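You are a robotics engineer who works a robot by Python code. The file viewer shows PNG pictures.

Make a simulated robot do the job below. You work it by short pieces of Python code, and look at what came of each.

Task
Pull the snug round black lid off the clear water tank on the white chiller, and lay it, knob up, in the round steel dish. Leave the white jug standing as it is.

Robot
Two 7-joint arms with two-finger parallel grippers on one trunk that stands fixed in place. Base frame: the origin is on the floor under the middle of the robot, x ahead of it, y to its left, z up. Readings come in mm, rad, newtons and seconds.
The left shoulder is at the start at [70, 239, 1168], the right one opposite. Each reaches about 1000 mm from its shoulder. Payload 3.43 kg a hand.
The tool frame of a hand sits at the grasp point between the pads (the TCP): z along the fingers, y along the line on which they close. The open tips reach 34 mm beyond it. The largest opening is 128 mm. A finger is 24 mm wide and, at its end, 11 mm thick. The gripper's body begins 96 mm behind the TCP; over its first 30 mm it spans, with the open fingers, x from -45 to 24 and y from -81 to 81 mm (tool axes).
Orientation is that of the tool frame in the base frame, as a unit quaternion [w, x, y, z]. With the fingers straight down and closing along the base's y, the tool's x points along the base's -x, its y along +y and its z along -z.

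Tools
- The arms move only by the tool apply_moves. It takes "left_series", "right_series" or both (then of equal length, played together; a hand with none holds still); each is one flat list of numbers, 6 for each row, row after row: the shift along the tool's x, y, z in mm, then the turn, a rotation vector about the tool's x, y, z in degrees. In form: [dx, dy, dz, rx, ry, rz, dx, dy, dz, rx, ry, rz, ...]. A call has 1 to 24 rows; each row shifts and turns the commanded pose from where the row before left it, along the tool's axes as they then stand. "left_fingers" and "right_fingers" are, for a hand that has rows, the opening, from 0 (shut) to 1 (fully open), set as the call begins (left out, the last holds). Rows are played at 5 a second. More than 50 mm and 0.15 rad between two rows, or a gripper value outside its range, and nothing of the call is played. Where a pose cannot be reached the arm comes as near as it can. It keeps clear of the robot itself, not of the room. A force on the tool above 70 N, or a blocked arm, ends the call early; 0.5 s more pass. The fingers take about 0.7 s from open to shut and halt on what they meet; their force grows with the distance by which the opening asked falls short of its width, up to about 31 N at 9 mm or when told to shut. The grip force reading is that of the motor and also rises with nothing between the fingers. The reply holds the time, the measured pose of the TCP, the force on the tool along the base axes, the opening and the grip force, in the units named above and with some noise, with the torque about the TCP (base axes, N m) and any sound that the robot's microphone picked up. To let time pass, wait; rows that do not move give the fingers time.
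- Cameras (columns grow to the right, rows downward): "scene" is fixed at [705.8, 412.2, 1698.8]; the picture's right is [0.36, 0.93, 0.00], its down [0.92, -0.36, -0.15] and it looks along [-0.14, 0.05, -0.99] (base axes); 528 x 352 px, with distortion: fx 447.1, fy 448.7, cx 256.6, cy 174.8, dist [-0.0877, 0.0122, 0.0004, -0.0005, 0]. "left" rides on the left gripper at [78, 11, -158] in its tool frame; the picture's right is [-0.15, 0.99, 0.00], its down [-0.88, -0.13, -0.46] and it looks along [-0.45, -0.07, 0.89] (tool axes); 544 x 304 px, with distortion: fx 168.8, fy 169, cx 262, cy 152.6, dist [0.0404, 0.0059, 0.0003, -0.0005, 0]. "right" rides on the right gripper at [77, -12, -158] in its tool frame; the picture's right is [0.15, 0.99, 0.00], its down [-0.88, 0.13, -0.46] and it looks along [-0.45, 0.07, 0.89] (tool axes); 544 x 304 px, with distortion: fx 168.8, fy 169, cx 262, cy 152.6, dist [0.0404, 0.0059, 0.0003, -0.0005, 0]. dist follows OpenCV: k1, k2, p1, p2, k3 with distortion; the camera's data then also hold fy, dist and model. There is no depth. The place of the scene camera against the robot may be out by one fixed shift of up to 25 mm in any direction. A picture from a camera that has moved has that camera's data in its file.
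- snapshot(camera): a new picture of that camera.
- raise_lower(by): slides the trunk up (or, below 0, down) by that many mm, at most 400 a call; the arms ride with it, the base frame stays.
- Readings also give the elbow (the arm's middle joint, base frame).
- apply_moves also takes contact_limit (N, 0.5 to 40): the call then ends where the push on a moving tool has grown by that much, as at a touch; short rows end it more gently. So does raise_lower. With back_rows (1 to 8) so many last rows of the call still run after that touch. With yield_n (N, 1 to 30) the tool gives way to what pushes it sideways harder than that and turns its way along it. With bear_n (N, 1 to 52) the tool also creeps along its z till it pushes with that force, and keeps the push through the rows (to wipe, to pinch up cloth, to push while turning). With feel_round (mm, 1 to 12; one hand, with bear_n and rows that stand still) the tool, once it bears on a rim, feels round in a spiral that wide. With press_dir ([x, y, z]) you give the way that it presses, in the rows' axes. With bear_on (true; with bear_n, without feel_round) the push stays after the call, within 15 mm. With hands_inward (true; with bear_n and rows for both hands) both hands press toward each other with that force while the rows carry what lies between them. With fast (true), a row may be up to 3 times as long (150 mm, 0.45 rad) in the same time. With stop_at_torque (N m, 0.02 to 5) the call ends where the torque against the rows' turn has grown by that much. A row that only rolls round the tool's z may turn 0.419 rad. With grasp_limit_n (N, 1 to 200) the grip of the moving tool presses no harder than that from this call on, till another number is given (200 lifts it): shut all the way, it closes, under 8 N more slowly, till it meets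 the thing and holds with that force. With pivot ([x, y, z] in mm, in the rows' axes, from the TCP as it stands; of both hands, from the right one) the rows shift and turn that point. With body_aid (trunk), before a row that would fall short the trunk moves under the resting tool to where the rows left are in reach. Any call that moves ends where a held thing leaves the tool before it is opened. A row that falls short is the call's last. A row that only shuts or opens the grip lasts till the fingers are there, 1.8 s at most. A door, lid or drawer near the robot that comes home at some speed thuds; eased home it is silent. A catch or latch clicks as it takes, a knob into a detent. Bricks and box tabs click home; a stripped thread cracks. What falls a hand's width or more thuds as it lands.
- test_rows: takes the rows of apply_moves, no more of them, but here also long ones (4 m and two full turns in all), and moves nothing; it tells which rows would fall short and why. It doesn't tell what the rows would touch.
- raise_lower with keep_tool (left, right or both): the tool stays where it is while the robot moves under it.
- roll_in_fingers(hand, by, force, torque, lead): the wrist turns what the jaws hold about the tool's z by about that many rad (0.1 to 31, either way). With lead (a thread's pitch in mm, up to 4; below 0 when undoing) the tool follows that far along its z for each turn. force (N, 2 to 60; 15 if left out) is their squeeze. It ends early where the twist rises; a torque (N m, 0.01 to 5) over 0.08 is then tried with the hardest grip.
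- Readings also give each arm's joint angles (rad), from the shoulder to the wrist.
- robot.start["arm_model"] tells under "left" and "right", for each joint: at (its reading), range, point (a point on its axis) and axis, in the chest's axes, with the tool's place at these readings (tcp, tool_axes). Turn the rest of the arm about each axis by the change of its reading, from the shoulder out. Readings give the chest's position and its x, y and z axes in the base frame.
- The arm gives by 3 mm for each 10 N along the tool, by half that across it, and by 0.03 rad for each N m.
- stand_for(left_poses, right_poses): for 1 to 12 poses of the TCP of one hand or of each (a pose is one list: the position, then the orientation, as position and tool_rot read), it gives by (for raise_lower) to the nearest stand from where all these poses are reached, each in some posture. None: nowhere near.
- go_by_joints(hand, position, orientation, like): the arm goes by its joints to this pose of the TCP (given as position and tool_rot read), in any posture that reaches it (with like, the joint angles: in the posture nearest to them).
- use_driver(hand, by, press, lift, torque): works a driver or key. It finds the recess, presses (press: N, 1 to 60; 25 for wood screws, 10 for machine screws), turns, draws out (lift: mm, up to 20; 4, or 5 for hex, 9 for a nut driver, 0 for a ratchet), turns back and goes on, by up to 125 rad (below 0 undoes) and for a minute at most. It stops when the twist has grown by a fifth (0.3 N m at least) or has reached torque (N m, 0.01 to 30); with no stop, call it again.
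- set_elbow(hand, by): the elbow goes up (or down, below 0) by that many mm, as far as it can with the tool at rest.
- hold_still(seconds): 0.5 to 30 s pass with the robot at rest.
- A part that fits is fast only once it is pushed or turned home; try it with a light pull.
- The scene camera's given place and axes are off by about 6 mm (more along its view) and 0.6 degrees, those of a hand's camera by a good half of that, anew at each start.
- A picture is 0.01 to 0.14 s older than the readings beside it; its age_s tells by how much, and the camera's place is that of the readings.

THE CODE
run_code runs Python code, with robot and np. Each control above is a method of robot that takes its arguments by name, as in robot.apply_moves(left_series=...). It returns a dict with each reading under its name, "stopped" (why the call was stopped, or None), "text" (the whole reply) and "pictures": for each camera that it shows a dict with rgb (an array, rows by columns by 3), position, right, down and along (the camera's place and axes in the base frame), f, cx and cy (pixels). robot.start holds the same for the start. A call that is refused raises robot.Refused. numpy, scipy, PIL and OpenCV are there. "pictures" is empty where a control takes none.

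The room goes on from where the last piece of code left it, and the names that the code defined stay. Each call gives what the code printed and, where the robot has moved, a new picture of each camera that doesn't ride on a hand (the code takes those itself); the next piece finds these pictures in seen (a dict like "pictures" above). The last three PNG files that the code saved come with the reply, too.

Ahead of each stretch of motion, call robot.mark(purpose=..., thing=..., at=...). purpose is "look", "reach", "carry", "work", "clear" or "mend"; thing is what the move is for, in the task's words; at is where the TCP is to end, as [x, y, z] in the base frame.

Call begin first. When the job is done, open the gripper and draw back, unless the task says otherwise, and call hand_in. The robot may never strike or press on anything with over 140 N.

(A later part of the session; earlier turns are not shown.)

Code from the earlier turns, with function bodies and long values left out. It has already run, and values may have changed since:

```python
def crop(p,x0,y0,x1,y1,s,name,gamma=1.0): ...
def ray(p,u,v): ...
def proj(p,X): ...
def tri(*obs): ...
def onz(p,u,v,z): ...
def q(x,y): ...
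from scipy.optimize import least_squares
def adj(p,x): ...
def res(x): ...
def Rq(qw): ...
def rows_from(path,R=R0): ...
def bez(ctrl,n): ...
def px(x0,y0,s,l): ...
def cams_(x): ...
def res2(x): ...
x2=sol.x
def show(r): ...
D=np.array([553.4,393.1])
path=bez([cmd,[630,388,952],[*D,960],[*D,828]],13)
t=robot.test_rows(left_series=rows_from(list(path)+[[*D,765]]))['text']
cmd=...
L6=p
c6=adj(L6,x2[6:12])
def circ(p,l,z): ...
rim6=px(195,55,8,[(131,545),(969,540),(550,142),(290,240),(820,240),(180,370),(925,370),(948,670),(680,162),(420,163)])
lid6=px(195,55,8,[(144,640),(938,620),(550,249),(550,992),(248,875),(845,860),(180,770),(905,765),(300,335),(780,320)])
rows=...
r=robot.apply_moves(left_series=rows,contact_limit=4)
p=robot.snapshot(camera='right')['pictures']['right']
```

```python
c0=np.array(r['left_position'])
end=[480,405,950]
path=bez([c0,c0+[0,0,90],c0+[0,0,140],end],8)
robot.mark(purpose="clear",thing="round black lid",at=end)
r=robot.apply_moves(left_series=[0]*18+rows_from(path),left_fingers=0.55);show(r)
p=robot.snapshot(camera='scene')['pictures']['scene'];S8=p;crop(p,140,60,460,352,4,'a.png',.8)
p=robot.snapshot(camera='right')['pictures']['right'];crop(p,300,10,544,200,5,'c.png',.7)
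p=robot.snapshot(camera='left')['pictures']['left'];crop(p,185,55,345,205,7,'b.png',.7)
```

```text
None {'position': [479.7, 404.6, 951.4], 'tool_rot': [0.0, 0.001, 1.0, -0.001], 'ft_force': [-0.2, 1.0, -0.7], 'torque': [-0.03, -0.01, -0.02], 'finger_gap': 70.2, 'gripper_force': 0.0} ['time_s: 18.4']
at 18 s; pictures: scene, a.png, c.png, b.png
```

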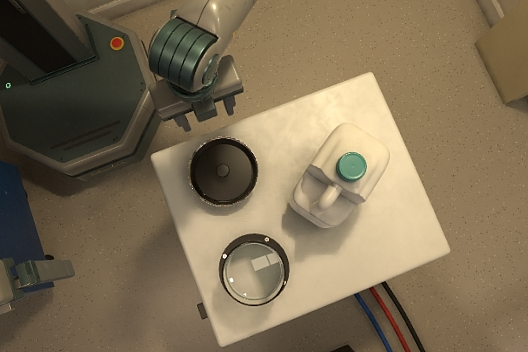

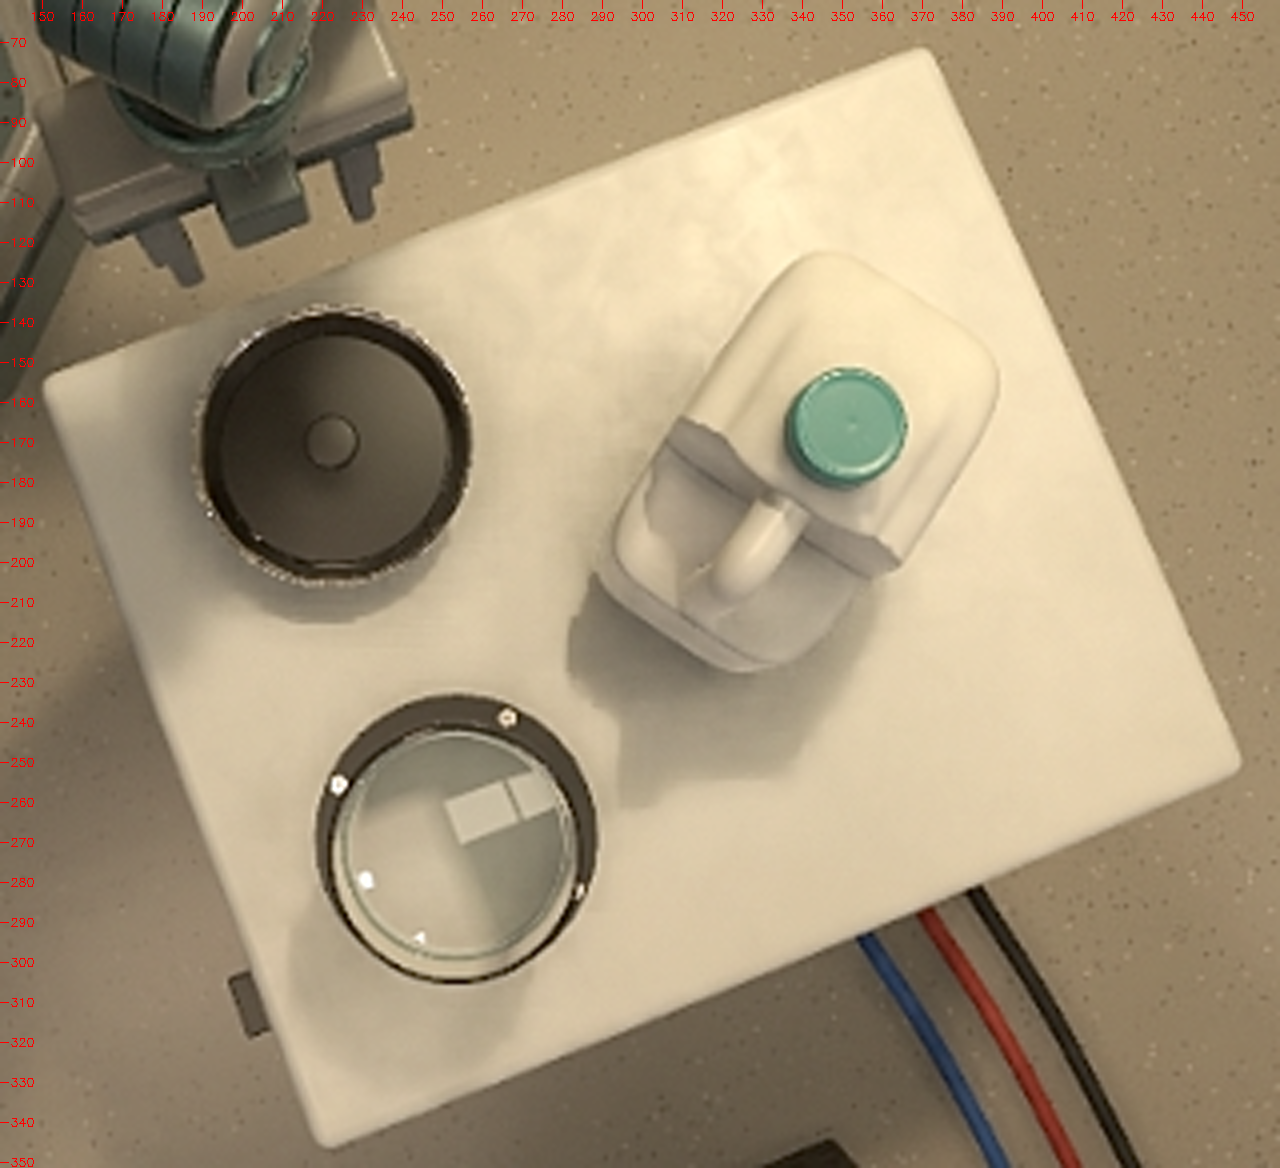

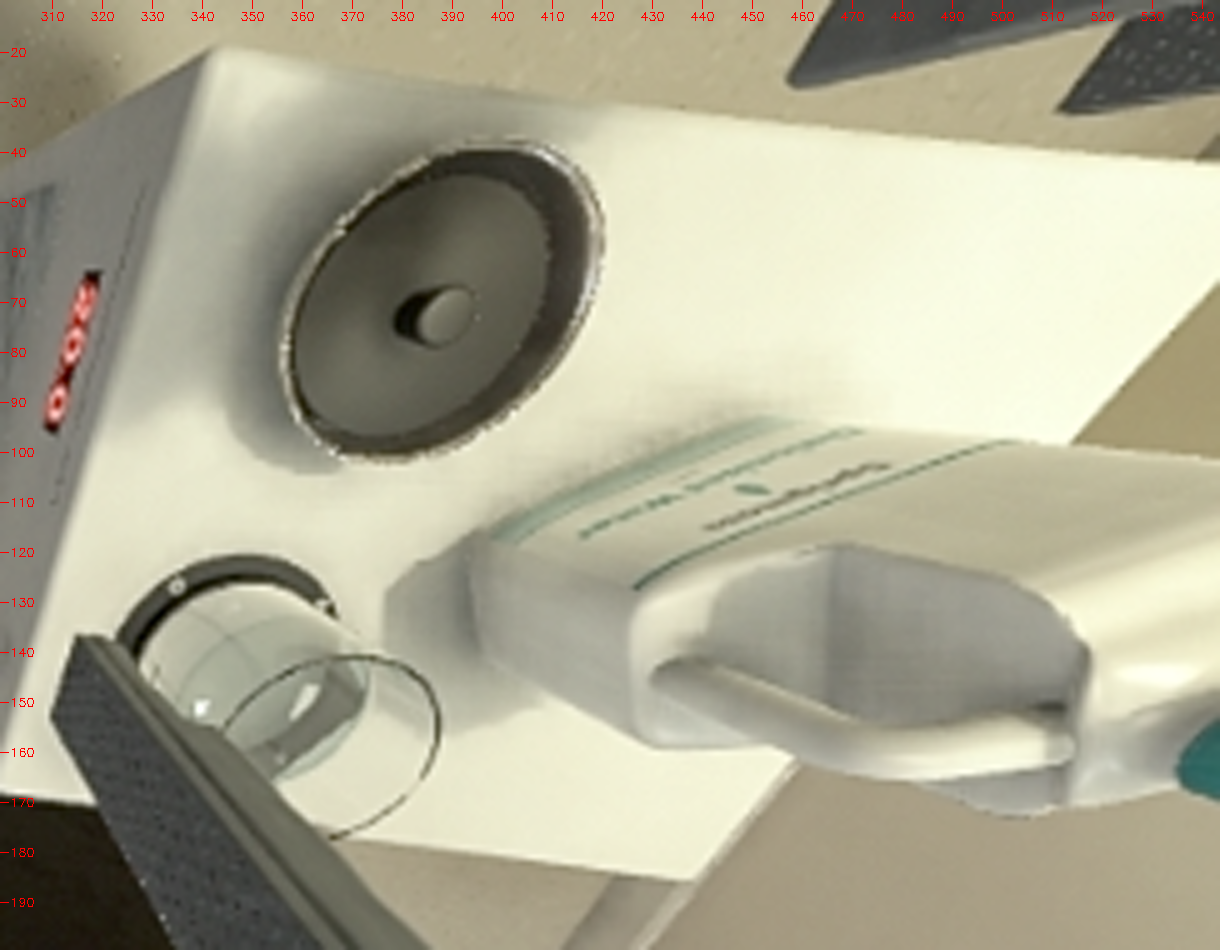

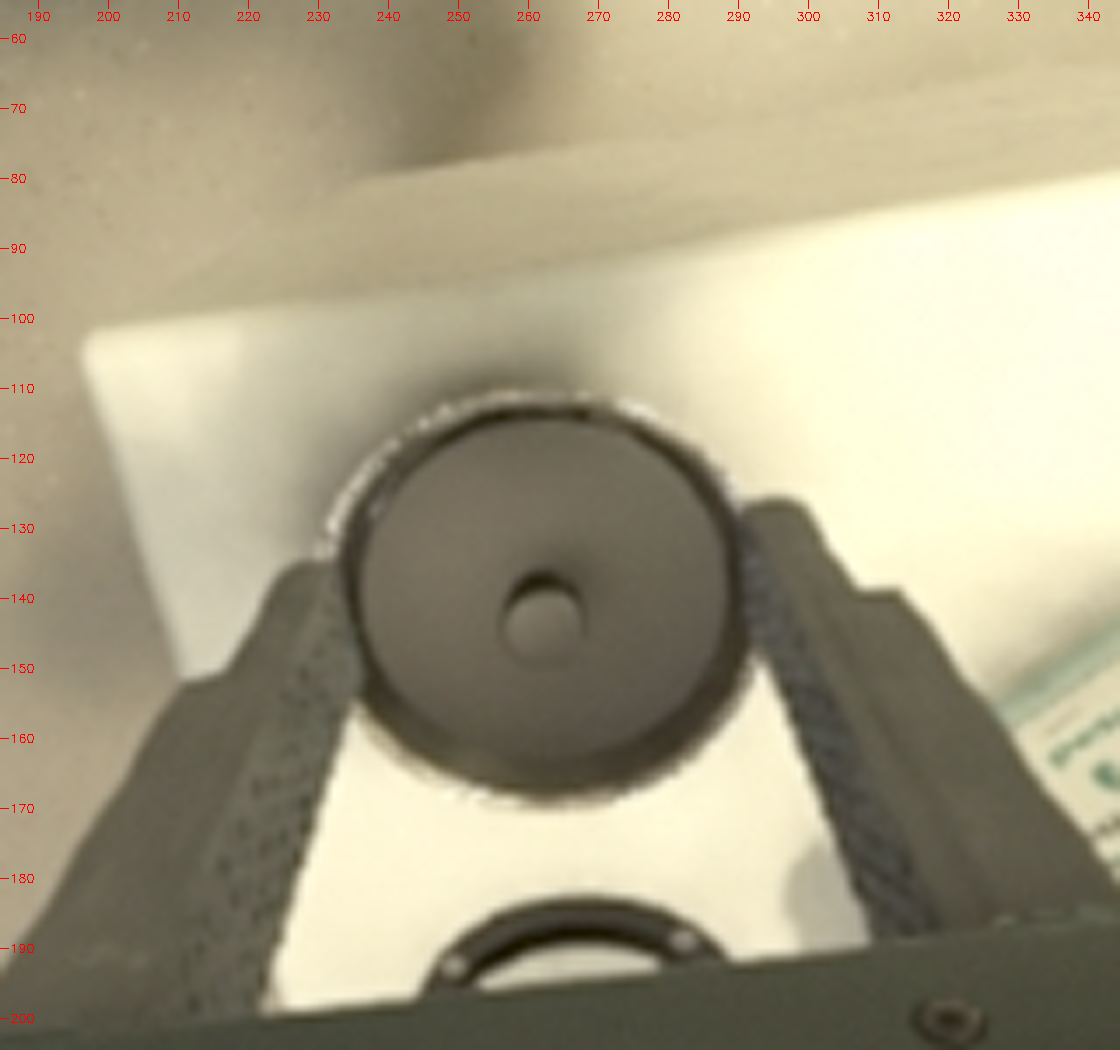

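Request:
hand_in()

```text
Handed in.
```

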